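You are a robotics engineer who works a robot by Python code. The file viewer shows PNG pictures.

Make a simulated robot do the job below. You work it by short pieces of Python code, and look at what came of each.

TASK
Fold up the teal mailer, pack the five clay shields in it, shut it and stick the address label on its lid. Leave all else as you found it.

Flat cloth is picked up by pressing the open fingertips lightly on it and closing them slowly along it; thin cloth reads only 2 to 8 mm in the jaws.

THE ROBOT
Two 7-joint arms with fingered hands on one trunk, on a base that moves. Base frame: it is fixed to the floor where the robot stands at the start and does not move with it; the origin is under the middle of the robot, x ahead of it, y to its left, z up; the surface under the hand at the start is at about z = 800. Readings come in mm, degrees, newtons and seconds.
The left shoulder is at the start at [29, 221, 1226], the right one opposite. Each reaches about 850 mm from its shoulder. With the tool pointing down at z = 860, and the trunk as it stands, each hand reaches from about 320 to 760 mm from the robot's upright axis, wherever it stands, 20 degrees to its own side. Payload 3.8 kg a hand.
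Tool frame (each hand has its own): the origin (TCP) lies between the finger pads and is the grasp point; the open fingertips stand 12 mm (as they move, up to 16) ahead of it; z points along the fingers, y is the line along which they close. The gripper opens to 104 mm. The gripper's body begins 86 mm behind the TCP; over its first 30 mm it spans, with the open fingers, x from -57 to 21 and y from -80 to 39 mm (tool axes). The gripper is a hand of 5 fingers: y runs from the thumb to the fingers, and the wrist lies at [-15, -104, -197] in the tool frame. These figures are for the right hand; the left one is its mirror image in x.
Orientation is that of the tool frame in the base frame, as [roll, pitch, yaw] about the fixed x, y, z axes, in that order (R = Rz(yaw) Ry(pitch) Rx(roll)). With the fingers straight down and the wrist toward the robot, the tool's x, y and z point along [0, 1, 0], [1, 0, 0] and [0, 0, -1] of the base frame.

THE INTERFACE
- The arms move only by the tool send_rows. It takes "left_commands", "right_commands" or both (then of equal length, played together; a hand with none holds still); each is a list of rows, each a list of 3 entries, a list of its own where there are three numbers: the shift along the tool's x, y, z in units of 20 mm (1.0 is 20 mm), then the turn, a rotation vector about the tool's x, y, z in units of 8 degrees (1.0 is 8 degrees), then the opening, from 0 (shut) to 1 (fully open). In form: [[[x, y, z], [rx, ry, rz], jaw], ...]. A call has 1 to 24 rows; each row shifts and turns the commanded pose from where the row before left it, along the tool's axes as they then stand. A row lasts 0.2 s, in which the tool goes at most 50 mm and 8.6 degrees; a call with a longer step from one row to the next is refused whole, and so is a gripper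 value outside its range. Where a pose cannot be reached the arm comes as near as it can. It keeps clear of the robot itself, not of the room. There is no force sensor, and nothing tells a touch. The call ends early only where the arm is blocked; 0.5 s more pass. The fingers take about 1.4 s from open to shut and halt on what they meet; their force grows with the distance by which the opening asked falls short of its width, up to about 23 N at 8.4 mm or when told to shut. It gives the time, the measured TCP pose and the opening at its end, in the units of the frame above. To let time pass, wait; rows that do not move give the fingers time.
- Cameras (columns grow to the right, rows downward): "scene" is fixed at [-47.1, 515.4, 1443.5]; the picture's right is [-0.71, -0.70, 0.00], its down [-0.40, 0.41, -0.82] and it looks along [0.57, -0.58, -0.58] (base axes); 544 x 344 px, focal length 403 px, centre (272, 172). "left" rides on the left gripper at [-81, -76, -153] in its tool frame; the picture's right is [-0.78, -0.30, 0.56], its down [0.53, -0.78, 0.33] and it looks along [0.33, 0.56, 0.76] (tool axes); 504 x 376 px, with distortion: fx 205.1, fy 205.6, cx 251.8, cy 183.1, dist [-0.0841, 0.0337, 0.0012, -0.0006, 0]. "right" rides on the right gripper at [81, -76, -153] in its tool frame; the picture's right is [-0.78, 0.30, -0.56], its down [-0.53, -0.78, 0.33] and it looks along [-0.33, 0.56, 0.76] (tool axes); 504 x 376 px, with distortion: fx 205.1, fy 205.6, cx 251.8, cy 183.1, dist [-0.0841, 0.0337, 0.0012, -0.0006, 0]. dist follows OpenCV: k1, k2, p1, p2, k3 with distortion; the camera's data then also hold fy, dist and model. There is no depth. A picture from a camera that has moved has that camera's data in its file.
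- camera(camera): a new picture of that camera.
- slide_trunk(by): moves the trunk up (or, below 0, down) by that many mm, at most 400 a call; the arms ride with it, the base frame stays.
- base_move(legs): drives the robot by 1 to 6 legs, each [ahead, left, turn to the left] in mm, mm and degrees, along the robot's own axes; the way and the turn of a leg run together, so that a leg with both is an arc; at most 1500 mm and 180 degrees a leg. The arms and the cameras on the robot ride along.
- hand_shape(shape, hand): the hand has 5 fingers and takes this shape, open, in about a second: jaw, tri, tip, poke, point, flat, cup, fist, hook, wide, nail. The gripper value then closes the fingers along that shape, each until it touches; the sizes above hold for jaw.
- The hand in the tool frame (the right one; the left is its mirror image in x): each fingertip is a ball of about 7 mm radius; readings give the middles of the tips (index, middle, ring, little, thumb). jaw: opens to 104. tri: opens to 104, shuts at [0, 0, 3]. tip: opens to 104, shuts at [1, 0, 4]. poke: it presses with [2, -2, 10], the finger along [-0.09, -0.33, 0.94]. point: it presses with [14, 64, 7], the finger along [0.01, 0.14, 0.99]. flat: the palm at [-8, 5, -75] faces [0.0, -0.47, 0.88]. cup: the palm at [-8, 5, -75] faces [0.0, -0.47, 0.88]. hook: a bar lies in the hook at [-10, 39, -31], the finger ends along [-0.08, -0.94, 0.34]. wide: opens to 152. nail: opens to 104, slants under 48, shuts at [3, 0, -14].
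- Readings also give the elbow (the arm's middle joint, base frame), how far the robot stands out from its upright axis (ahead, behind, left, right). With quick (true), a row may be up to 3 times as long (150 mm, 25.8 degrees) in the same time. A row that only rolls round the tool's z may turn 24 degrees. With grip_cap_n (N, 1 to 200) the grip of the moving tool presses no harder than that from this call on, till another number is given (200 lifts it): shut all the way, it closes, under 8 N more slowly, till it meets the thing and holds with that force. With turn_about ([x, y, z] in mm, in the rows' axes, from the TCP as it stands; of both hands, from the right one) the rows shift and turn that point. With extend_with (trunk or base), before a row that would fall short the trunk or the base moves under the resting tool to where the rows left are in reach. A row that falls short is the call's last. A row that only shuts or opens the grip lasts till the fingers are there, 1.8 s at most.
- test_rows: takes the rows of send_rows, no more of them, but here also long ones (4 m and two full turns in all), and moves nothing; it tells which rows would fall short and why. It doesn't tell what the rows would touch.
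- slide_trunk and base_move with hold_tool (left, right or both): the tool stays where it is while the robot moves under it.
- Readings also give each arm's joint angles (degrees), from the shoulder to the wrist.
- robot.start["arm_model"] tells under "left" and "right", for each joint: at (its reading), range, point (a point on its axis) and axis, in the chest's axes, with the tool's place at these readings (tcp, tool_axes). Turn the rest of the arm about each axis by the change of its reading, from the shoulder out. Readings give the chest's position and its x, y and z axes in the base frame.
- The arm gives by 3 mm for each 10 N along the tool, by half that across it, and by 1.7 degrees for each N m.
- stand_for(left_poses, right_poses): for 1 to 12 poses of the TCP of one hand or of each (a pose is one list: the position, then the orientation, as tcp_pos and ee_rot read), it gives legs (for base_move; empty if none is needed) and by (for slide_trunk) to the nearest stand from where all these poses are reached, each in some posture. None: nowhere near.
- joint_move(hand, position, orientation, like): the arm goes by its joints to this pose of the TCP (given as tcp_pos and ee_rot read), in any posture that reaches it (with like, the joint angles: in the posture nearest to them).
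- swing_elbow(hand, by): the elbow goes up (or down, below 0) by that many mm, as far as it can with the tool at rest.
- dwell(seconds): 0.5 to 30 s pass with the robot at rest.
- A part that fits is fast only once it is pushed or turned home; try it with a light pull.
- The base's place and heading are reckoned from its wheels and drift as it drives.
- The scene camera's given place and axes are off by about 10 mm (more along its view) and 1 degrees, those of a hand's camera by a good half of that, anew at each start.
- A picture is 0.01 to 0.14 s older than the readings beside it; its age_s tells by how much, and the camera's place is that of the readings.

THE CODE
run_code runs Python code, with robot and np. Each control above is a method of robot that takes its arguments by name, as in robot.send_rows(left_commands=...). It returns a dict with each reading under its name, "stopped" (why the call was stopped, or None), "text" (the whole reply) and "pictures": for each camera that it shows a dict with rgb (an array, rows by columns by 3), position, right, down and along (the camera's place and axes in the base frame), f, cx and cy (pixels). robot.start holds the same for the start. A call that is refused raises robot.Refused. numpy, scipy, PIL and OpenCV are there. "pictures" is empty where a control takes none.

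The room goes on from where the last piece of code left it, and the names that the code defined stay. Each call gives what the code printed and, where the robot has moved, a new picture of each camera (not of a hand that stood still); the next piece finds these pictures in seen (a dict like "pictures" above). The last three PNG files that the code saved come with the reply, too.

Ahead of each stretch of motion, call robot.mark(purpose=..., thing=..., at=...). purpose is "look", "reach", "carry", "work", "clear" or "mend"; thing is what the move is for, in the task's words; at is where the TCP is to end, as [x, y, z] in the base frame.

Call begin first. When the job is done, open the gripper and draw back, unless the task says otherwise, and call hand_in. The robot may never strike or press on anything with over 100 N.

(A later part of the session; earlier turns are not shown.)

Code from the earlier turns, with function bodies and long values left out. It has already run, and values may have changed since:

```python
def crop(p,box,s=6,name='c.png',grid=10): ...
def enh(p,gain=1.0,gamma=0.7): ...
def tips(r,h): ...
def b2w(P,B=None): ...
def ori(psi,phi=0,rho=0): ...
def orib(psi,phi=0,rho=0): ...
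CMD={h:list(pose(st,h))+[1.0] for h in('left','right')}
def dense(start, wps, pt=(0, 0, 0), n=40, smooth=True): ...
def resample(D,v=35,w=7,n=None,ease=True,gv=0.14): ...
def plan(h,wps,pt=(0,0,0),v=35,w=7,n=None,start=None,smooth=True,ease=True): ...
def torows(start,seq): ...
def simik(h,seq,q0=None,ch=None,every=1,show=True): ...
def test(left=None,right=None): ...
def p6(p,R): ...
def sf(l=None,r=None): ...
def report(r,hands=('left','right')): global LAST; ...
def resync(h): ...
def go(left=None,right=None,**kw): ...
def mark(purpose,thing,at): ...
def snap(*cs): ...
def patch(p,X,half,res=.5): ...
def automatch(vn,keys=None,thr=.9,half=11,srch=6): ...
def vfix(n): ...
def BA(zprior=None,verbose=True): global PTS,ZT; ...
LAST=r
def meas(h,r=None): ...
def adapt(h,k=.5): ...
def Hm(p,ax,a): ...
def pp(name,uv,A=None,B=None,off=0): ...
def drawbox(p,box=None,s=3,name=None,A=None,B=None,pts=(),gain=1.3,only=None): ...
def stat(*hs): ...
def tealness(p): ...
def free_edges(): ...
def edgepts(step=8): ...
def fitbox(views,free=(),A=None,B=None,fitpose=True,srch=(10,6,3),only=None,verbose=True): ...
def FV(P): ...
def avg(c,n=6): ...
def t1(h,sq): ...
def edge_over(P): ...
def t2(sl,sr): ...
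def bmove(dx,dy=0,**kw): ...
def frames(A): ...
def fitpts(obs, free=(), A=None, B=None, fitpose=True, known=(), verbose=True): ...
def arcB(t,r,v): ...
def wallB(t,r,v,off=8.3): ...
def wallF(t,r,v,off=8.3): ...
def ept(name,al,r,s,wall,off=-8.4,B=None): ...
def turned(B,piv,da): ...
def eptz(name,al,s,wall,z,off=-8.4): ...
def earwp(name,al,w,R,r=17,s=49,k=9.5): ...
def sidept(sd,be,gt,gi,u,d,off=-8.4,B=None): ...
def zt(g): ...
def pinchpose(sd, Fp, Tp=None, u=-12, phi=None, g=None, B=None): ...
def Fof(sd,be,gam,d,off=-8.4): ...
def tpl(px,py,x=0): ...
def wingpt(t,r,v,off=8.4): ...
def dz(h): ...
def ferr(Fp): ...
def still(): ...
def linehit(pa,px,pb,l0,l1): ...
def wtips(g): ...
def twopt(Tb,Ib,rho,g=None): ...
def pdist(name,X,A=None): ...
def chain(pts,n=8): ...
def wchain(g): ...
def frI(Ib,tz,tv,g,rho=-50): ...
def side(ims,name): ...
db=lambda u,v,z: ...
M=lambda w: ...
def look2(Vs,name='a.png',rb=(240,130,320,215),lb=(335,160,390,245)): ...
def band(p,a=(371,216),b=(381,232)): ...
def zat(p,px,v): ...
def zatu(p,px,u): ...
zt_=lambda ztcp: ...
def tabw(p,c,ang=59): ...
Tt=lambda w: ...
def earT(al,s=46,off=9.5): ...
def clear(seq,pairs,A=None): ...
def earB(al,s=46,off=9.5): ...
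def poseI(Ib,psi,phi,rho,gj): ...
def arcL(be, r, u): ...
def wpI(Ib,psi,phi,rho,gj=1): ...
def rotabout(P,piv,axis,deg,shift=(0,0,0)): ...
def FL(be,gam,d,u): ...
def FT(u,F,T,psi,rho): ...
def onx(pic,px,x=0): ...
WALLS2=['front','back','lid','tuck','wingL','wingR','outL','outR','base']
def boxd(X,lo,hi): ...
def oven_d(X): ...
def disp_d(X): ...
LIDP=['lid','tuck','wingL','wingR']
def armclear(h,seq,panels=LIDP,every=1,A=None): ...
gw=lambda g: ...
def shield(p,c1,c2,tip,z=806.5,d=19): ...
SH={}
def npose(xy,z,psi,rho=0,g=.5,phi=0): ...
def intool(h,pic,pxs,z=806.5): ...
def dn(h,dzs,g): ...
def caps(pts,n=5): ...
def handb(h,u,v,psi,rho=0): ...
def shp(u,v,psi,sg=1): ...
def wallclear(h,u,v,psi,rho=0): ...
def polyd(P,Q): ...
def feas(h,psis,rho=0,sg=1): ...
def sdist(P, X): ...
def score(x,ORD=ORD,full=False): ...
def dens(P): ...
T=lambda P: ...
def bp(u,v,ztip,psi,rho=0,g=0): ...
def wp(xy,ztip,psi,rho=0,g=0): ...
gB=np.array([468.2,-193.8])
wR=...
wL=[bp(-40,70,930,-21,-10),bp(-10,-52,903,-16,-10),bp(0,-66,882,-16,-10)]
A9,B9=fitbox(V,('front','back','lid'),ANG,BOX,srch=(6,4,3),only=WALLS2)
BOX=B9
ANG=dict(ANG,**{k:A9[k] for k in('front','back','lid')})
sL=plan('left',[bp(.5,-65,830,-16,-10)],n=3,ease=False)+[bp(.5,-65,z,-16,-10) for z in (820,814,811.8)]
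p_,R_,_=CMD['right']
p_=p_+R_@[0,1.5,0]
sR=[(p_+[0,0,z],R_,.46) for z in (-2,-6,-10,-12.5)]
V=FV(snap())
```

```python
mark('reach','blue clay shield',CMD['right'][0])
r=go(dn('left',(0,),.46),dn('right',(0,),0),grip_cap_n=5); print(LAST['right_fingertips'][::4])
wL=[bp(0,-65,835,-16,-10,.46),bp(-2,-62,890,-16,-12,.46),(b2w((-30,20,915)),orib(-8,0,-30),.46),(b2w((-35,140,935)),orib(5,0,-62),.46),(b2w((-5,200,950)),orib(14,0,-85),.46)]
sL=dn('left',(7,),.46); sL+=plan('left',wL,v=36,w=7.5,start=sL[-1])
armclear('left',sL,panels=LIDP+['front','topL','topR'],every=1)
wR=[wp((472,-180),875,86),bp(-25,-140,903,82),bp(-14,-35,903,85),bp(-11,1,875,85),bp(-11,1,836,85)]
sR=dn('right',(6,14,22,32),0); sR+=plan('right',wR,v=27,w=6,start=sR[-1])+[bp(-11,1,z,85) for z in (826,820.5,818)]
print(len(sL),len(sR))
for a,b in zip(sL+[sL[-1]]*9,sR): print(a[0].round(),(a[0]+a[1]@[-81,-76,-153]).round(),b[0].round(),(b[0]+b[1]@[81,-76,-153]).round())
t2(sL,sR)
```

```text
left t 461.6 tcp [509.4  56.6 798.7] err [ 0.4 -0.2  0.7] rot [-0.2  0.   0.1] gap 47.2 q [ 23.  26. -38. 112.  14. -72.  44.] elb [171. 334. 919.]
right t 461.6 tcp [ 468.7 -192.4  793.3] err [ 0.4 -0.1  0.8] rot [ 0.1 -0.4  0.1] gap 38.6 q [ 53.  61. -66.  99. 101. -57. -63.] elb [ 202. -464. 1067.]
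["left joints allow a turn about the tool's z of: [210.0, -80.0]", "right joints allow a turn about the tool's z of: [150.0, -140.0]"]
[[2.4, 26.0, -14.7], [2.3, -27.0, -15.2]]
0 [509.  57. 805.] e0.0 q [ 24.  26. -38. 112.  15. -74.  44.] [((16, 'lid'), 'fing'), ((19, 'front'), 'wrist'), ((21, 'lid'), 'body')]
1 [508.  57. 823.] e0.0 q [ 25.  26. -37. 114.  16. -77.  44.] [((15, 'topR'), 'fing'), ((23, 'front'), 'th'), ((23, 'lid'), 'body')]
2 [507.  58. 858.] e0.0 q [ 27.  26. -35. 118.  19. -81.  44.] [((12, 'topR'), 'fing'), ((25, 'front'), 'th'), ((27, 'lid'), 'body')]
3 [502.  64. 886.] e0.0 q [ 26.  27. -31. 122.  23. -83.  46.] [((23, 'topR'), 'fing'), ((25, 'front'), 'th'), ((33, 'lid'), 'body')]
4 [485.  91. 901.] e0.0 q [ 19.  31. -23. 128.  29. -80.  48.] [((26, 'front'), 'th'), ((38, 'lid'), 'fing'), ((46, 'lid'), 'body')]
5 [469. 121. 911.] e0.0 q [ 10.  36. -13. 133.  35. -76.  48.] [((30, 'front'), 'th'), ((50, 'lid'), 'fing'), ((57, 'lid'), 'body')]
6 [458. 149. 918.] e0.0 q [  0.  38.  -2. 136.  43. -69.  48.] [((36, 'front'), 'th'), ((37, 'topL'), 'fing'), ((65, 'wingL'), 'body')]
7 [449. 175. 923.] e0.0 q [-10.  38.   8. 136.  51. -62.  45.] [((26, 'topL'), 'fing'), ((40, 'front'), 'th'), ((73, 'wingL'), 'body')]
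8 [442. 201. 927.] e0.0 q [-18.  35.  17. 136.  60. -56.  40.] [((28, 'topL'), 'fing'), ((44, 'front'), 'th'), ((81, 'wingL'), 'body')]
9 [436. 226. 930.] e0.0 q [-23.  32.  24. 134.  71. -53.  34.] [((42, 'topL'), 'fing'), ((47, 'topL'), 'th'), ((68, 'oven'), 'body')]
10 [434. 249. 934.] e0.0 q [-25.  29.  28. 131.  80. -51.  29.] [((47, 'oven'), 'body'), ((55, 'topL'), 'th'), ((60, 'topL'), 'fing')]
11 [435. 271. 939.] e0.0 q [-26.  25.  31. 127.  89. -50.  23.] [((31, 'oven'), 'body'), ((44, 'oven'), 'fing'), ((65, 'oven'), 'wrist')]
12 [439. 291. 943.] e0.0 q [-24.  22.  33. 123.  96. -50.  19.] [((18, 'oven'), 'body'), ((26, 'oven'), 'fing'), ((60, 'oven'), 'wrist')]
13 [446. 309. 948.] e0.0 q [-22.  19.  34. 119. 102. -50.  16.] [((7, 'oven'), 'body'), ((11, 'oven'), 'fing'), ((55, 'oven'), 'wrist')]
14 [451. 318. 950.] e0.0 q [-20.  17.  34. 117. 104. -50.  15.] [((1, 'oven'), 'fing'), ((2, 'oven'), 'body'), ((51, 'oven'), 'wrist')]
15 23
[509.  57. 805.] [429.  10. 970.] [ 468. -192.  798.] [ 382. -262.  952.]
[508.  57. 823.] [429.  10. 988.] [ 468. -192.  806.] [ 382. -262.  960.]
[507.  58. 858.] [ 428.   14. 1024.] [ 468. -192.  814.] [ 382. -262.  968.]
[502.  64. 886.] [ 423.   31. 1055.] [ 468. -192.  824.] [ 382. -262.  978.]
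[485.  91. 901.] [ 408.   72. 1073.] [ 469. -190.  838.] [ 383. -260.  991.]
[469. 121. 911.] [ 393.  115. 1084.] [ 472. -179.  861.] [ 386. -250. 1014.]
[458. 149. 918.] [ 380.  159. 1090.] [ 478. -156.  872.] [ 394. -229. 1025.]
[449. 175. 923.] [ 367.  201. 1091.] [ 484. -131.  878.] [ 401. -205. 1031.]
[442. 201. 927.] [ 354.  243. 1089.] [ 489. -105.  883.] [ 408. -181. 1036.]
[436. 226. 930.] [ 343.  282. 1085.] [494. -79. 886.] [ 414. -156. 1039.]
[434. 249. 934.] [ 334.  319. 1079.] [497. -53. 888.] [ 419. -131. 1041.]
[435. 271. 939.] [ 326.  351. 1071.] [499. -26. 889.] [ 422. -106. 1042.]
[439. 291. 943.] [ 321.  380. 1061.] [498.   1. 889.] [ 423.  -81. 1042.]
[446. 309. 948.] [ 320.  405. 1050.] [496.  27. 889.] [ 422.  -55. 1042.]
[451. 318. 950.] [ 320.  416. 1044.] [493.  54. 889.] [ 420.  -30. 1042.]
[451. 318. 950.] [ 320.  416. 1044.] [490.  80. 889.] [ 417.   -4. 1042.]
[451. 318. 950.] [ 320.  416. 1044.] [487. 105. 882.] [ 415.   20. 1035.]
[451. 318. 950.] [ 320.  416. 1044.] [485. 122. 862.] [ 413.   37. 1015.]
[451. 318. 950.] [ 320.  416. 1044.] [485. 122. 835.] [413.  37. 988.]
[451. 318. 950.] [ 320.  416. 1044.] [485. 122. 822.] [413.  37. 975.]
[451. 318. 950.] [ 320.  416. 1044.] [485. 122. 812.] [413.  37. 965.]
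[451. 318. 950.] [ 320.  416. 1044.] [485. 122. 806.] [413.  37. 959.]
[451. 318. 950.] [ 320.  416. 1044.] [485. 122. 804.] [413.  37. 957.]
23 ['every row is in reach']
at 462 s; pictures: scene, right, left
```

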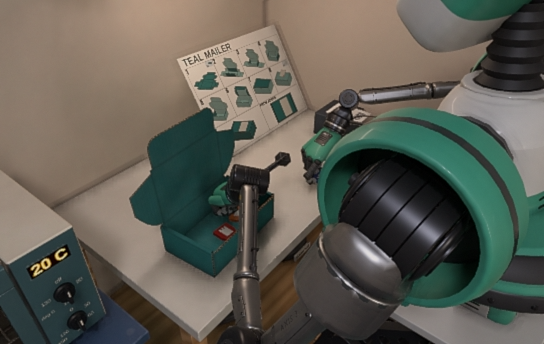

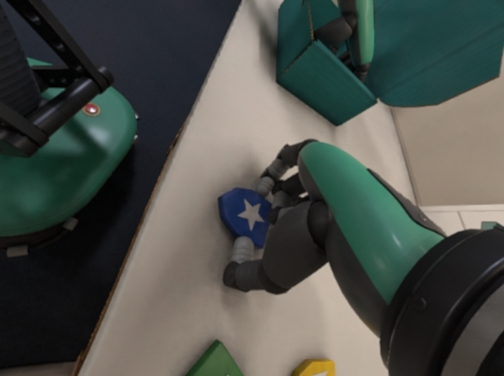

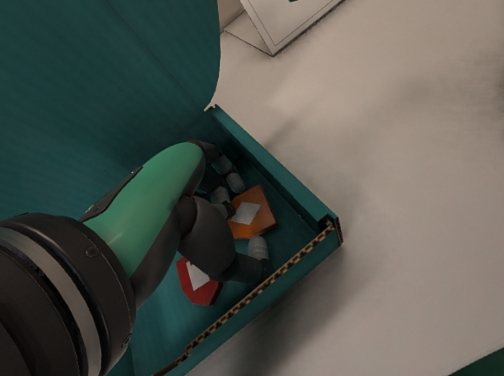

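```python
wL=[bp(0,-65,835,-16,-10,.46),bp(-2,-62,890,-16,-12,.46),(b2w((-30,20,918)),orib(-6,0,-30),.46),(b2w((-42,115,937)),orib(10,0,-58),.46),(b2w((-42,178,950)),orib(22,0,-80),.46)]
sL=dn('left',(7,),.46); sL+=plan('left',wL,v=36,w=7.5,start=sL[-1])
armclear('left',sL[-3:],panels=LIDP+['front','topL','topR'],every=1)
sR=dn('right',(6,14,24),0); sR+=plan('right',wR,v=34,w=6,start=sR[-1])+[bp(-11,1,z,85) for z in (825,820,818)]
mark('carry','blue clay shield',sR[-1][0])
r=go(sL,sR); print(dz('right'),tips(LAST,'right')[[0,4]].round(1),LAST['right_fingertips'][::4])
V=FV(snap())
side([crop(enh(V[1],2.2),(170,120,340,310),5,None),crop(enh(V[0],2.0),(200,60,420,300),4,None)],'l3.png')
```

```text
0 [424. 263. 945.] e0.0 q [-56.  51.  34. 135.  97.  -7.  33.] [((58, 'oven'), 'body'), ((62, 'oven'), 'fing'), ((68, 'topL'), 'th')]
1 [420. 280. 948.] e0.0 q [-48.  36.  30. 133. 109. -16.  16.] [((55, 'oven'), 'fing'), ((56, 'oven'), 'body'), ((79, 'topL'), 'th')]
2 [419. 289. 950.] e0.0 q [-45.  31.  30. 132. 112. -19.  12.] [((53, 'oven'), 'fing'), ((55, 'oven'), 'body'), ((85, 'topL'), 'th')]
left t 465.7 tcp [418.7 288.7 949.3] err [-0.5 -0.2 -0.7] rot [-0.1 -0.   0. ] gap 47.3 q [-33.  11.  33. 132.  93. -39.  20.] elb [-87. 294. 937.]
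right t 465.7 tcp [483.9 120.8 804.6] err [-0.9 -0.8  0.6] rot [0.1 0.1 0. ] gap 38.2 q [ 67.  12. -78.  75.  85. -58. -44.] elb [ 330. -252. 1033.]
["left joints allow a turn about the tool's z of: [190.0, -180.0]", "right joints allow a turn about the tool's z of: [150.0, -50.0]"]
0.5312384326279016 [[479.6 146.7 819. ]
 [484.7  93.7 819.8]] [[1.4, 26.2, -14.4], [2.3, -27.0, -15.2]]
at 466 s; pictures: scene, right, left, l3.png
```

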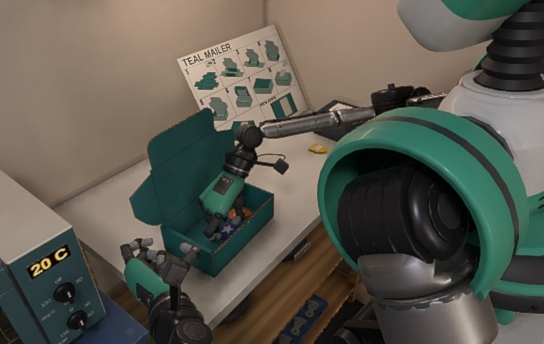

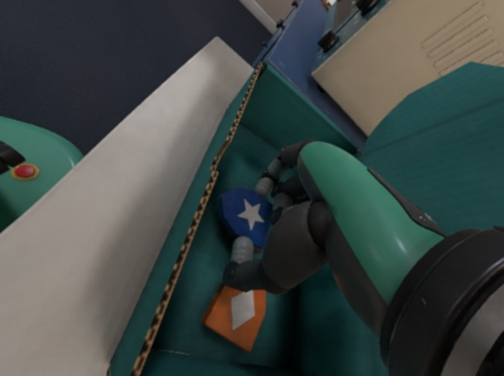

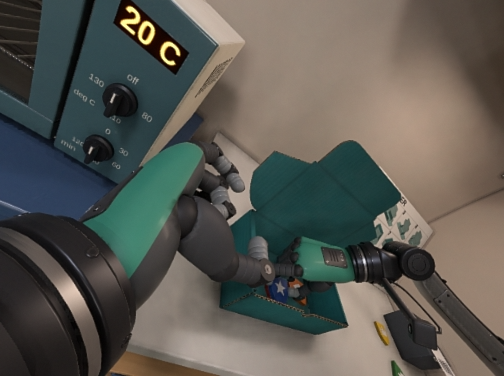

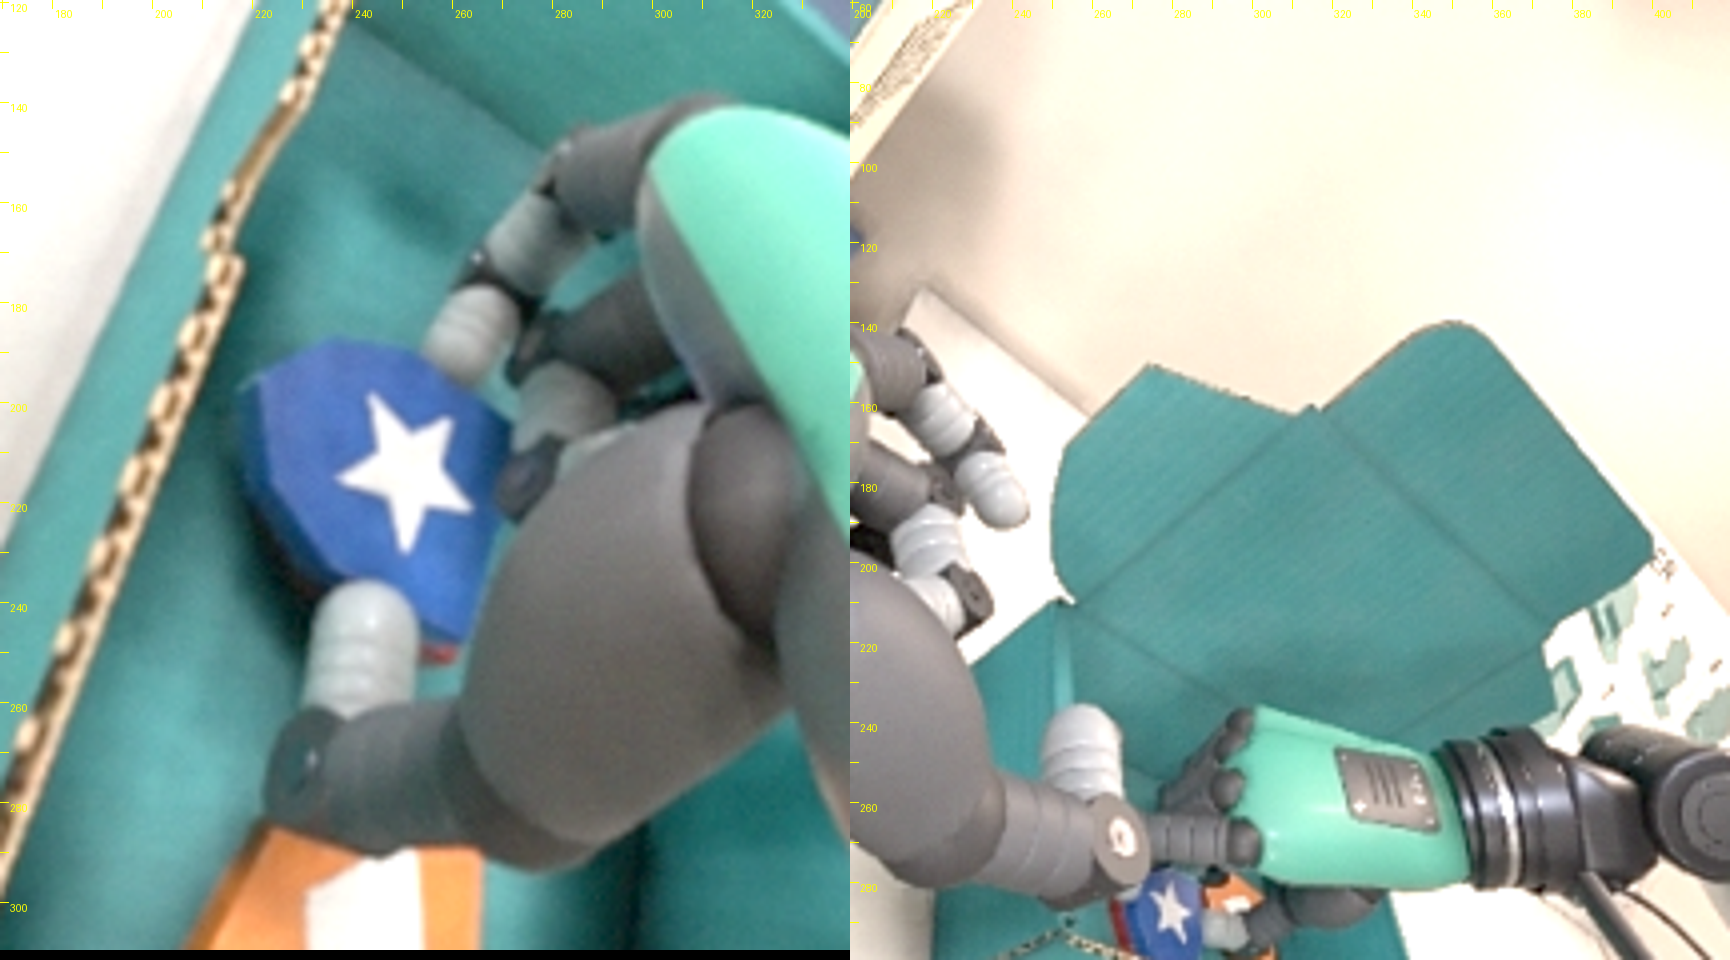

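```python
mark('clear','blue clay shield',CMD['right'][0]+[0,0,80])
r=go(None,dn('right',(-1,),0)+dn('right',(-1,),.46))
gY=np.array([565.5,-298.5])
wR=[bp(-11,0,868,85,0,.46),bp(-16,-45,900,84,0,.46),bp(-20,-190,905,83,0,.46),wp(gY+[-8,25],865,94,0,.46),wp(gY,828,94,0,.46)]
sR=dn('right',(7,),.46); sR+=plan('right',wR,v=42,w=6,start=sR[-1])
armclear('right',sR,panels=LIDP+['topR'],every=3); t2(None,sR)
mark('reach','yellow clay shield',sR[-1][0])
r=go(None,sR)
V=FV(snap())
crop(enh(V[1],1.4),(40,120,340,376),5,'l3.png')
```

```text
left t 467.1 tcp [418.9 288.7 949.2] err [-0.3 -0.2 -0.8] rot [-0.1 -0.   0. ] gap 47.3 q [-33.  11.  33. 132.  93. -39.  20.] elb [-87. 294. 937.]
right t 467.1 tcp [484.3 121.5 802.7] err [-0.5 -0.1 -0.3] rot [ 0.1  0.1 -0.1] gap 46.7 q [ 67.  12. -78.  75.  85. -58. -44.] elb [ 325. -252. 1031.]
["right joints allow a turn about the tool's z of: [150.0, -50.0]"]
0 [485. 122. 810.] e0.0 q [ 67.  12. -78.  75.  85. -58. -43.] [((21, 'lid'), 'body'), ((23, 'lid'), 'fing'), ((31, 'lid'), 'wrist')]
3 [489.  80. 885.] e0.0 q [ 72.  21. -74.  87.  89. -65. -38.] [((20, 'topR'), 'th'), ((31, 'lid'), 'fing'), ((32, 'lid'), 'body')]
6 [508. -36. 891.] e0.0 q [ 70.  37. -69.  92.  96. -69. -48.] [((16, 'topR'), 'fing'), ((37, 'wingR'), 'body'), ((69, 'wingR'), 'wrist')]
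9 [ 530. -151.  885.] e0.0 q [ 68.  48. -65.  87. 104. -74. -63.] [((97, 'wingR'), 'fing'), ((105, 'wingR'), 'body'), ((154, 'wingR'), 'wrist')]
12 [ 554. -262.  856.] e0.0 q [ 66.  51. -63.  72. 108. -80. -82.] [((68, 'disp'), 'th'), ((82, 'disp'), 'wrist'), ((89, 'disp'), 'body')]
14 [ 566. -298.  814.] e0.0 q [ 65.  47. -63.  59. 108. -81. -92.] [((26, 'disp'), 'th'), ((27, 'disp'), 'wrist'), ((32, 'disp'), 'body')]
15 ['every row is in reach']
left t 470.9 tcp [418.9 288.6 949.2] err [-0.3 -0.3 -0.8] rot [-0.1 -0.   0. ] gap 47.3 q [-33.  11.  33. 132.  93. -39.  20.] elb [-87. 294. 937.]
right t 470.9 tcp [ 567.3 -299.7  813.6] err [ 1.8 -1.2 -0.4] rot [-0.1  0.1  0.1] gap 46.9 q [ 64.  47. -61.  58. 107. -82. -92.] elb [ 265. -416. 1065.]
["right joints allow a turn about the tool's z of: [250.0, -50.0]"]
at 471 s; pictures: scene, right, l3.png
```

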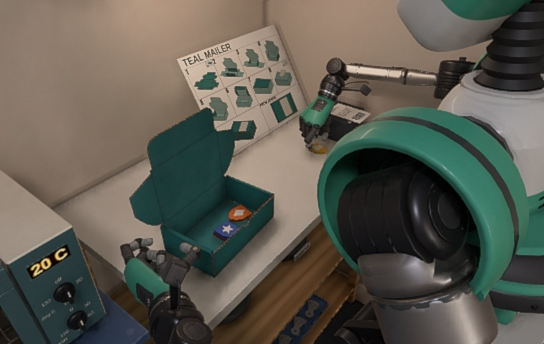

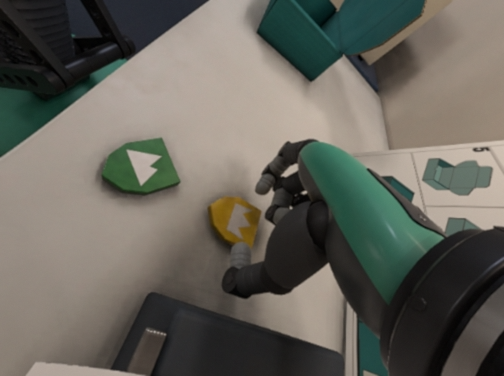

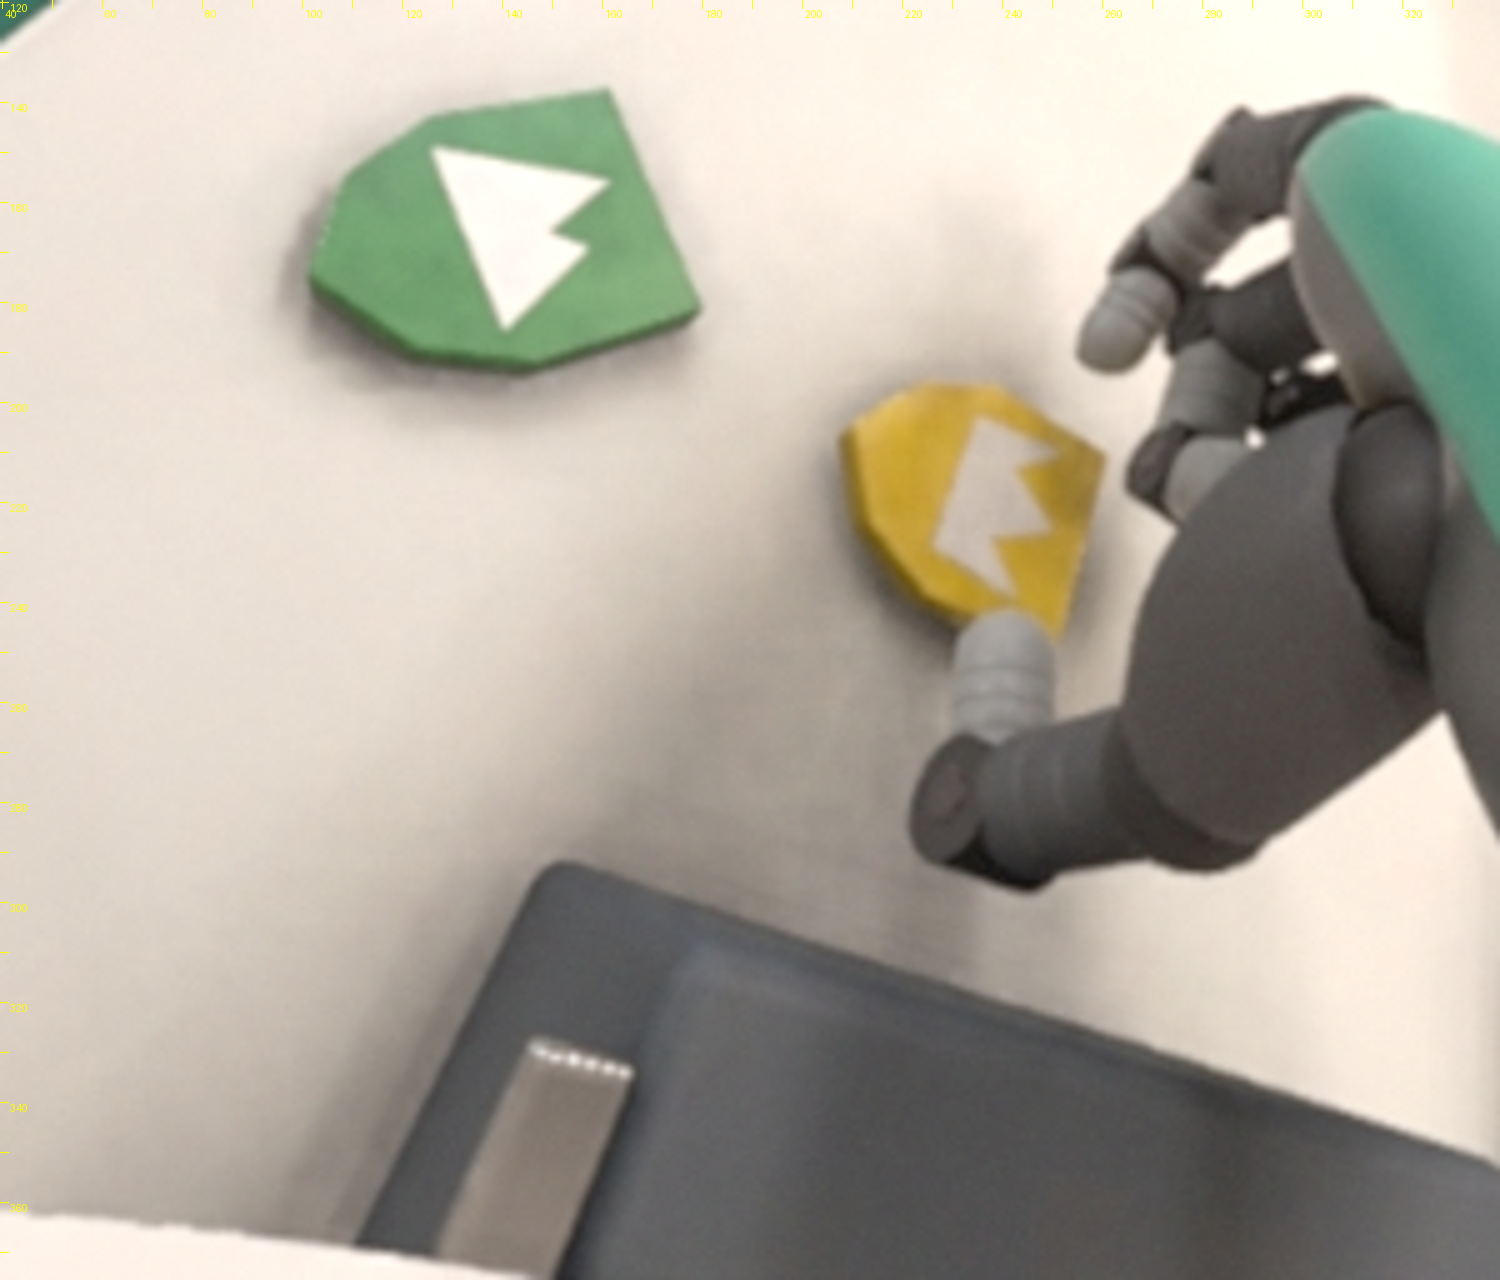

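```python
print(intool('right',V[1],[(238.7,197),(260.3,211),(251,247),(210.3,204.3),(224.5,238)]))
SH['yellow']=shield(V[1],(260.3,211),(251,247.3),(210.3,204.3))
SH['green']=shield(V[1],(161,137.3),(179.7,181),(101.3,174))
print(LAST['right_fingertips'][::4],CMD['right'][0],meas('right')[0])
PD_yellow=V[1]
```

```text
[[ 10.3  21.8   7.2]
 [-16.9  21.8   7.1]
 [-19.2 -15.2   7.2]
 [ 32.1   0.3   7.2]
 [  8.2 -19.5   7.2]]
w 37.3 len 50.3 grasp [ 566.  -298.2  806.5] tipdir -172.4 (-172.2)
w 40.9 len 50.1 grasp [ 475.3 -305.2  806.5] tipdir -124.0 (-123.8)
[[1.2, 30.9, -14.6], [1.5, -30.9, -15.2]] [ 565.5 -298.5  814. ] [ 567.0840962  -300.14880129  813.67415557]
at 471 s; pictures: none, as the robot has not moved
```

```python
p_,R_,_=CMD['right']; p_=p_+R_@[1,1,0]
mark('reach','yellow clay shield',p_-[0,0,21.5])
r=go(None,[(p_+[0,0,z],R_,.46) for z in (-7,-14,-19,-21.5)]); print(dz('right'),tips(LAST,'right')[[0,4]].round(1))
if tips(LAST,'right')[[0,4],2].max()<811.5:
    r=go(None,dn('right',(0,),0),grip_cap_n=5); print(LAST['right_fingertips'][::4])
    mark('carry','yellow clay shield',bp(-11,1,824,85)[0])
    r=go(None,dn('right',(6,14,24),0)); print(LAST['right_fingertips'][::4])
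V=FV(snap())
crop(enh(V[1],1.5),(170,120,340,310),5,'l3.png')
```

```text
left t 472.2 tcp [418.7 288.7 949.4] err [-0.5 -0.2 -0.6] rot [-0.1 -0.   0. ] gap 47.3 q [-33.  11.  33. 132.  93. -39.  21.] elb [-87. 294. 937.]
right t 472.2 tcp [ 565.4 -299.6  794.5] err [ 1. -2.  2.] rot [-0.1  0.1  0. ] gap 46.9 q [ 64.  46. -64.  56. 108. -79. -94.] elb [ 269. -411. 1064.]
["right joints allow a turn about the tool's z of: [260.0, -40.0]"]
1.6713137879626174 [[ 562.1 -268.8  809. ]
 [ 566.1 -330.5  809.8]]
left t 473.3 tcp [418.8 288.6 949.3] err [-0.4 -0.3 -0.7] rot [-0.1 -0.   0. ] gap 47.3 q [-33.  11.  33. 132.  93. -39.  21.] elb [-87. 294. 937.]
right t 473.3 tcp [ 565.3 -299.7  794.2] err [ 0.9 -2.1  1.7] rot [-0.1  0.1  0. ] gap 39.4 q [ 64.  46. -64.  56. 108. -80. -94.] elb [ 266. -413. 1063.]
["right joints allow a turn about the tool's z of: [260.0, -40.0]"]
[[1.8, 26.0, -14.1], [0.7, -27.0, -14.4]]
left t 474.3 tcp [418.8 288.6 949.3] err [-0.4 -0.3 -0.7] rot [-0.1 -0.   0. ] gap 47.3 q [-33.  11.  33. 132.  93. -39.  21.] elb [-87. 294. 937.]
right t 474.3 tcp [ 564.8 -296.1  817.6] err [0.4 1.5 1.1] rot [-0.1  0.1  0. ] gap 37.8 q [ 65.  48. -63.  60. 108. -81. -91.] elb [ 263. -421. 1071.]
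["right joints allow a turn about the tool's z of: [250.0, -80.0]"]
[[1.2, 26.1, -14.1], [0.7, -27.0, -14.4]]
at 474 s; pictures: scene, right, l3.png
```

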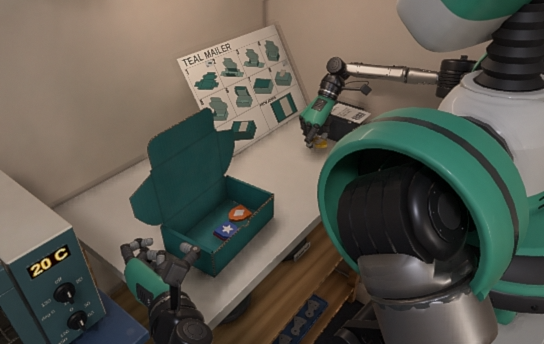

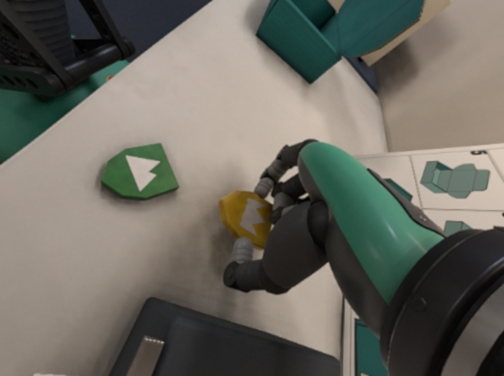

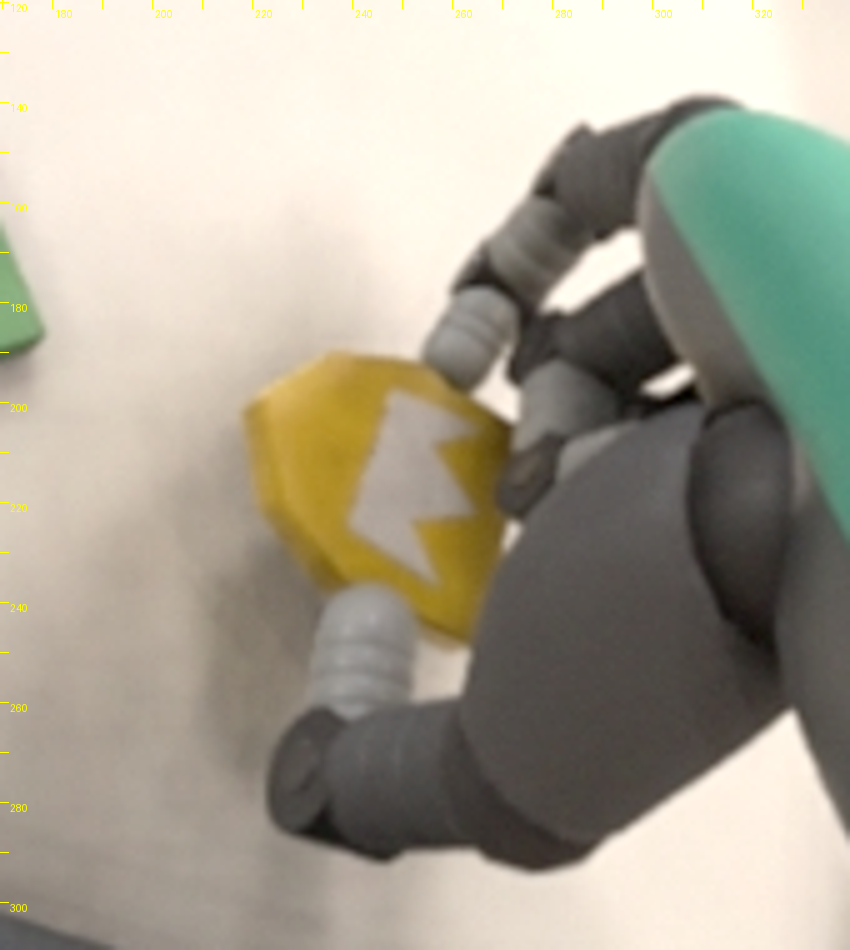

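```python
wR=[wp((556,-268),868,94),bp(-18,-170,905,83),bp(-14,-35,903,85),bp(-11,1,878,85),bp(-11,1,843,85)]
sR=plan('right',wR,v=38,w=6)+[bp(-11,1,z,85) for z in (832,826.5,824)]
mark('carry','yellow clay shield',sR[-1][0])
r=go(None,sR); print(dz('right'),tips(LAST,'right')[[0,4]].round(1),LAST['right_fingertips'][::4])
V=FV(snap())
side([crop(enh(V[1],2.2),(170,120,340,310),5,None),crop(enh(V[0],2.0),(240,240,340,340),8,None)],'l3.png')
```

```text
left t 478.1 tcp [418.6 288.5 949.5] err [-0.6 -0.4 -0.5] rot [-0.  -0.1  0.1] gap 47.3 q [-33.  11.  33. 132.  93. -39.  20.] elb [-87. 294. 937.]
right t 478.1 tcp [485.3 121.2 813.7] err [ 0.5 -0.4  3.7] rot [ 0.2 -0.2 -0.2] gap 37.7 q [ 67.  12. -77.  76.  85. -59. -43.] elb [ 330. -256. 1036.]
["right joints allow a turn about the tool's z of: [160.0, -50.0]"]
3.5599399587242715 [[479.8 145.7 827.7]
 [487.5  94.2 828. ]] [[2.7, 25.0, -13.9], [0.7, -27.0, -14.4]]
at 478 s; pictures: scene, right, l3.png
```

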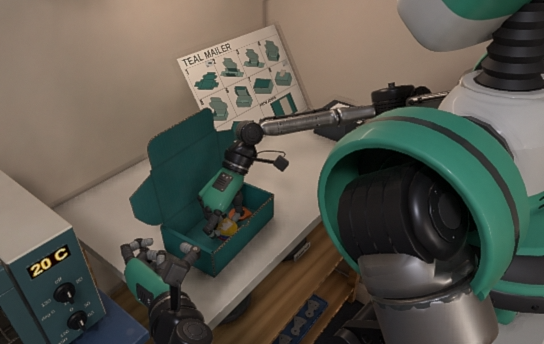

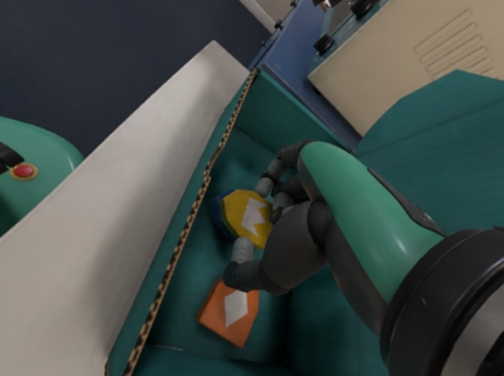

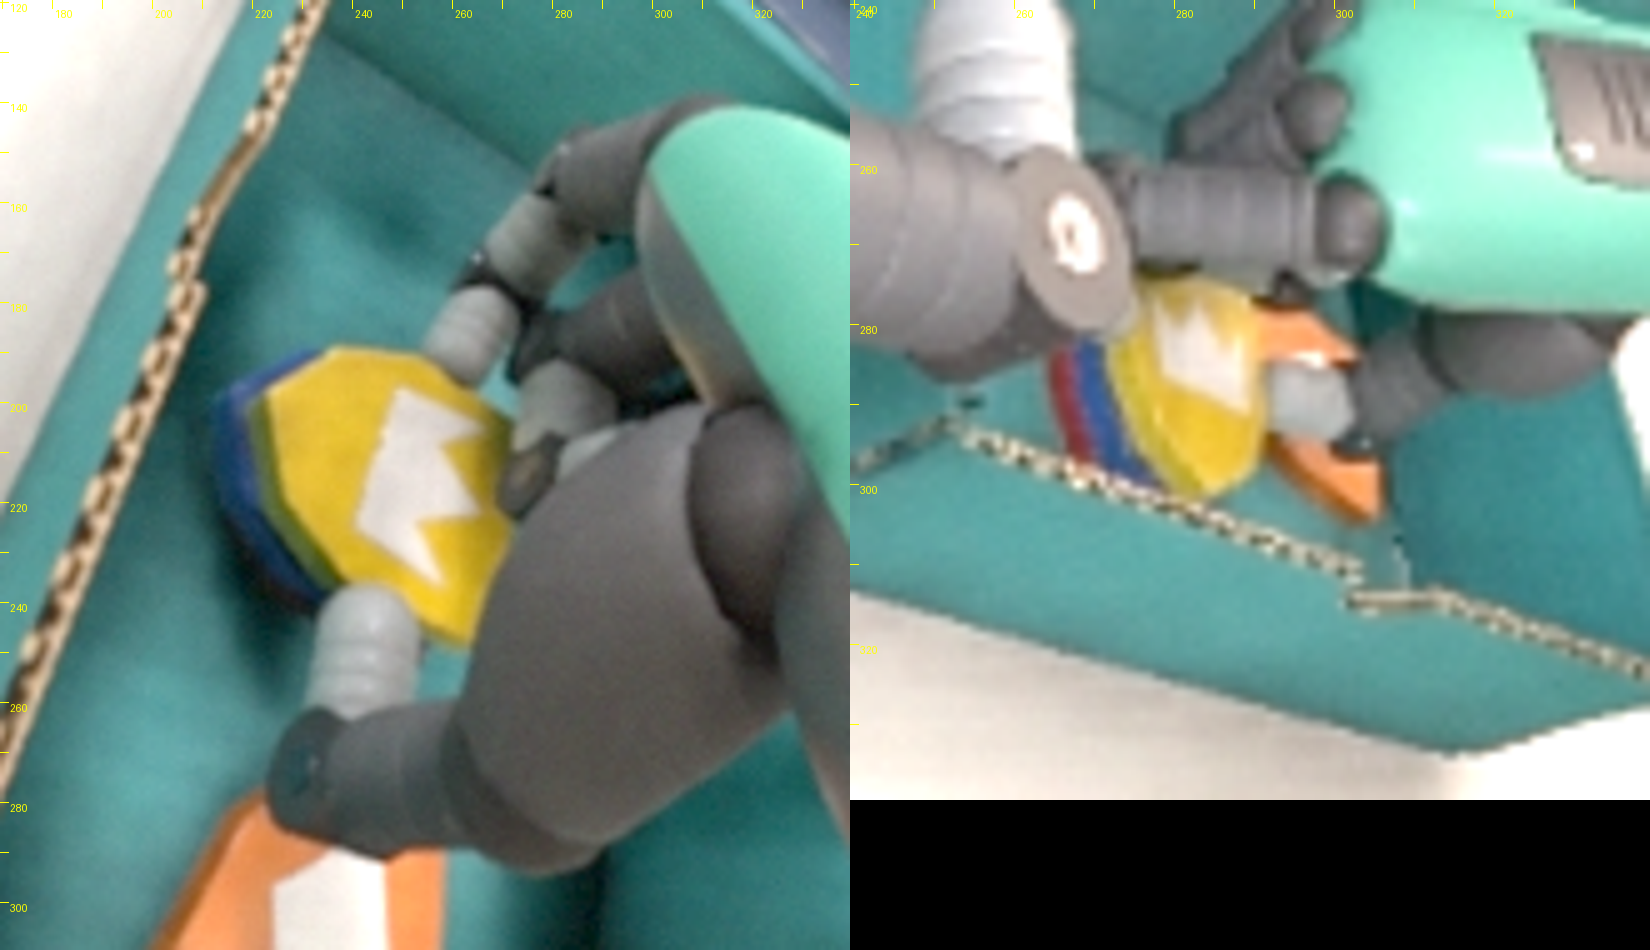

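```python
mark('clear','yellow clay shield',CMD['right'][0]+[0,0,70])
r=go(None,dn('right',(2.5,),0)+dn('right',(2.5,),.46))
gG=SH['green'][0][:2]
wR=[bp(-11,0,872,85,0,.46),bp(-22,-40,903,70,0,.46),bp(-60,-170,903,25,0,.46),wp(gG+[-3,30],865,-22,0,.46),wp(gG,826,-34,0,.46)]
sR=dn('right',(7,),.46); sR+=plan('right',wR,v=42,w=8.2,start=sR[-1])
armclear('right',sR,panels=LIDP+['topR','front'],every=3); t2(None,sR)
mark('reach','green clay shield',sR[-1][0])
r=go(None,sR)
V=FV(snap())
crop(enh(V[1],1.4),(170,120,340,310),6,'l3.png')
```

```text
left t 479.9 tcp [418.8 288.7 949.3] err [-0.4 -0.2 -0.7] rot [-0.1 -0.   0. ] gap 47.3 q [-33.  11.  33. 132.  93. -39.  20.] elb [-87. 294. 937.]
right t 479.9 tcp [486.1 121.4 813.4] err [ 1.3 -0.2  0.9] rot [ 0.  -0.1 -0.1] gap 47.4 q [ 67.  12. -77.  76.  85. -59. -43.] elb [ 331. -256. 1037.]
["right joints allow a turn about the tool's z of: [170.0, -60.0]"]
0 [485. 122. 819.] e0.0 q [ 67.  12. -77.  76.  85. -60. -42.] [((22, 'lid'), 'body'), ((23, 'lid'), 'fing'), ((32, 'lid'), 'wrist')]
3 [483.  86. 888.] e0.0 q [ 72.  23. -75.  93.  79. -60. -20.] [((29, 'topR'), 'th'), ((31, 'lid'), 'fing'), ((36, 'lid'), 'body')]
6 [475.  15. 889.] e0.0 q [ 69.  38. -75. 112.  62. -59.  12.] [((12, 'topR'), 'th'), ((22, 'topR'), 'fing'), ((61, 'wingR'), 'body')]
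9 [471. -61. 889.] e0.0 q [ 65.  51. -73. 124.  47. -64.  39.] [((42, 'topR'), 'fing'), ((73, 'topR'), 'th'), ((100, 'wingR'), 'body')]
12 [ 471. -155.  881.] e0.0 q [ 60.  64. -70. 131.  39. -69.  59.] [((144, 'topR'), 'fing'), ((153, 'topR'), 'th'), ((160, 'wingR'), 'body')]
15 [ 472. -249.  861.] e0.0 q [ 56.  73. -69. 130.  33. -72.  78.] [((76, 'disp'), 'fing'), ((105, 'disp'), 'body'), ((144, 'disp'), 'th')]
18 [ 475. -305.  812.] e0.0 q [ 51.  72. -71. 123.  27. -77.  94.] [((29, 'disp'), 'fing'), ((44, 'disp'), 'body'), ((96, 'disp'), 'wrist')]
19 ['every row is in reach']
left t 484.4 tcp [418.7 288.6 949.3] err [-0.5 -0.3 -0.7] rot [-0.1 -0.   0. ] gap 47.3 q [-33.  11.  33. 132.  93. -39.  21.] elb [-87. 294. 937.]
right t 484.4 tcp [ 476.2 -305.7  812.1] err [ 0.9 -0.5  0.1] rot [ 0.  -0.1 -0.1] gap 47.4 q [ 49.  72. -69. 123.  27. -77.  94.] elb [ 158. -493. 1094.]
["right joints allow a turn about the tool's z of: [90.0, -60.0]"]
at 484 s; pictures: scene, right, l3.png
```

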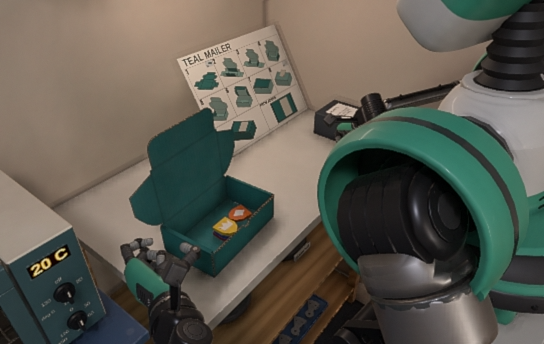

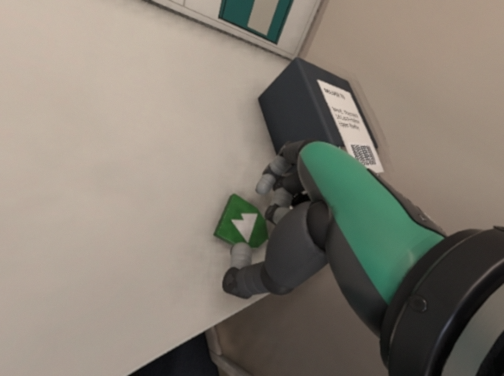

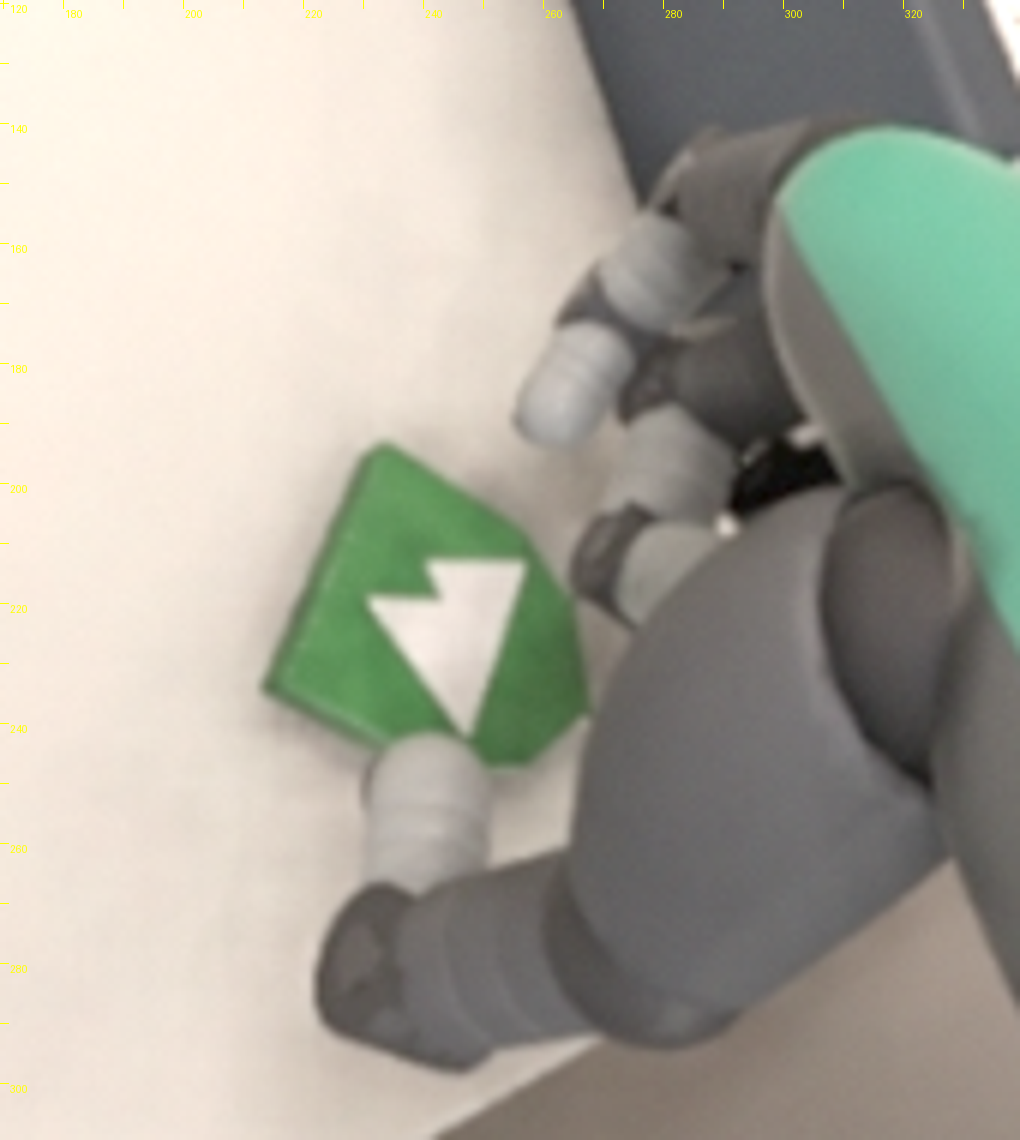

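```python
PD_green=V[1]
q=intool('right',V[1],[(234,192.5),(257,207.5),(216.5,232),(267.3,237)],807); print(q)
dy=(q[:2,1].mean()+q[2,1])/2; dx=(q[0,0]+q[2,0])/2-20; print(dx,dy)
p_,R_,_=CMD['right']; p_=p_+R_@[np.clip(dx,-3,3),np.clip(dy,-3,3),0]
mark('reach','green clay shield',p_-[0,0,19.5])
r=go(None,[(p_+[0,0,z],R_,.46) for z in (-6,-12,-17,-19.5)]); print(dz('right'),tips(LAST,'right')[[0,4]].round(1))
if tips(LAST,'right')[[0,4],2].max()<811.5:
    r=go(None,dn('right',(0,),0),grip_cap_n=5); print(LAST['right_fingertips'][::4])
    mark('carry','green clay shield',bp(0,66,811.5,10)[0])
    r=go(None,dn('right',(6,14,24),0)); print(LAST['right_fingertips'][::4])
V=FV(snap())
A9,B9=fitbox(V,('front','back','lid'),ANG,BOX,srch=(6,4,3),only=WALLS2)
crop(enh(V[1],1.5),(170,120,340,310),5,'l3.png')
wR=[wp((470,-270),870,-28),bp(-45,-150,905,-28),bp(-18,-10,908,-15),bp(-3,58,900,-12),bp(0,66,882,-12)]
sR=plan('right',wR,v=38,w=6)
armclear('right',sR+[bp(0,66,812,-12)],panels=LIDP+['topR','topL','front'],every=2); t2(None,sR+[bp(0,66,812,-12)])
for a in sR[-4:]: print(a[0].round(),(a[0]+a[1]@[81,-76,-153]).round(),(a[0]+a[1]@[-15,-104,-197]).round())
print(tips(LAST,'left').round(),CMD['left'][0]+CMD['left'][1]@[-81,-76,-153],CMD['left'][0]+CMD['left'][1]@[0,-53,-23])
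```

```text
[[ 18.8  21.7   5.2]
 [ -9.3  21.7   5.2]
 [ 19.3 -19.4   5.2]
 [-30.2   0.3   5.1]]
-0.9499999999999993 1.1500000000000004
left t 485.6 tcp [418.6 288.9 949.3] err [-0.6  0.  -0.7] rot [-0.1 -0.   0. ] gap 47.3 q [-33.  12.  33. 132.  93. -38.  20.] elb [-91. 294. 940.]
right t 485.6 tcp [ 476.2 -306.9  794.2] err [ 0.5 -0.2  1.7] rot [-0.  -0.2 -0. ] gap 47.2 q [ 50.  71. -73. 120.  25. -75.  96.] elb [ 162. -490. 1091.]
["right joints allow a turn about the tool's z of: [90.0, -60.0]"]
1.3693087132697883 [[ 502.7 -323.6  808.5]
 [ 450.9 -288.8  809. ]]
left t 486.7 tcp [418.8 288.6 949.3] err [-0.4 -0.3 -0.7] rot [-0.1 -0.   0. ] gap 47.3 q [-33.  12.  33. 132.  93. -38.  20.] elb [-91. 294. 940.]
right t 486.7 tcp [ 475.5 -306.1  792.2] err [-0.2  0.6 -0.3] rot [-0.1 -0.2  0. ] gap 39.7 q [ 50.  71. -73. 120.  24. -75.  96.] elb [ 162. -490. 1091.]
["right joints allow a turn about the tool's z of: [90.0, -60.0]"]
[[2.2, 26.1, -13.8], [1.1, -27.3, -14.9]]
left t 487.7 tcp [418.8 288.6 949.3] err [-0.4 -0.3 -0.7] rot [-0.1 -0.   0. ] gap 47.3 q [-33.  12.  33. 132.  93. -38.  20.] elb [-91. 294. 940.]
right t 487.7 tcp [ 474.8 -307.5  816.5] err [-0.9 -0.8  0. ] rot [-0.1 -0.2  0. ] gap 38.4 q [ 52.  72. -71. 123.  27. -77.  94.] elb [ 161. -491. 1100.]
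["right joints allow a turn about the tool's z of: [90.0, -60.0]"]
[[1.0, 26.3, -14.0], [1.1, -27.3, -14.9]]
n [167, 0, 180] med 0.34 c [495.6 125.8] a 11.36 {'front': np.float64(87.3), 'back': np.float64(88.5), 'lid': np.float64(-2.9)}
0 [ 473. -296.  832.] e0.0 q [ 53.  72. -71. 125.  29. -78.  93.] [((46, 'disp'), 'fing'), ((60, 'disp'), 'body'), ((88, 'disp'), 'th')]
2 [ 471. -232.  867.] e0.0 q [ 57.  65. -69. 130.  31. -87.  90.] [((106, 'disp'), 'fing'), ((125, 'disp'), 'body'), ((148, 'disp'), 'th')]
4 [ 476. -158.  881.] e0.0 q [ 60.  52. -71. 128.  30. -96.  90.] [((145, 'topR'), 'th'), ((151, 'topR'), 'cam'), ((152, 'topR'), 'fing')]
6 [480. -83. 888.] e0.0 q [  63.   37.  -73.  122.   28. -102.   90.] [((75, 'topR'), 'th'), ((80, 'topR'), 'fing'), ((109, 'wingR'), 'body')]
8 [481.  -8. 892.] e0.0 q [  66.   24.  -76.  114.   27. -104.   90.] [((12, 'topR'), 'th'), ((14, 'topR'), 'fing'), ((84, 'wingR'), 'body')]
10 [480.  68. 894.] e0.0 q [  68.   12.  -78.  105.   26. -102.   87.] [((27, 'topR'), 'fing'), ((32, 'front'), 'th'), ((69, 'lid'), 'body')]
12 [480. 143. 893.] e0.0 q [ 70.  -0. -80.  92.  26. -98.  84.] [((44, 'front'), 'th'), ((48, 'lid'), 'fing'), ((54, 'lid'), 'body')]
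14 [483. 187. 868.] e0.0 q [ 69.  -8. -83.  81.  24. -92.  83.] [((22, 'topL'), 'th'), ((23, 'topL'), 'fing'), ((41, 'lid'), 'body')]
15 [483. 187. 798.] e0.0 q [ 64.  -9. -88.  74.  20. -85.  86.] [((11, 'front'), 'wrist'), ((15, 'topL'), 'body'), ((19, 'front'), 'th')]
16 ['every row is in reach']
[480. 106. 894.] [ 410.  192. 1047.] [ 375.   98. 1091.]
[480. 143. 893.] [ 408.  227. 1046.] [ 376.  132. 1090.]
[481. 180. 885.] [ 406.  262. 1038.] [ 377.  166. 1082.]
[483. 187. 868.] [ 407.  269. 1021.] [ 379.  173. 1065.]
[[437. 318. 952.]
 [388. 327. 949.]
 [380. 334. 935.]
 [375. 340. 924.]
 [385. 283. 953.]] [ 280.48493859  360.92035327 1056.33759918] [362.52495204 278.54799694 953.99390809]
at 488 s; pictures: scene, right, l3.png
```

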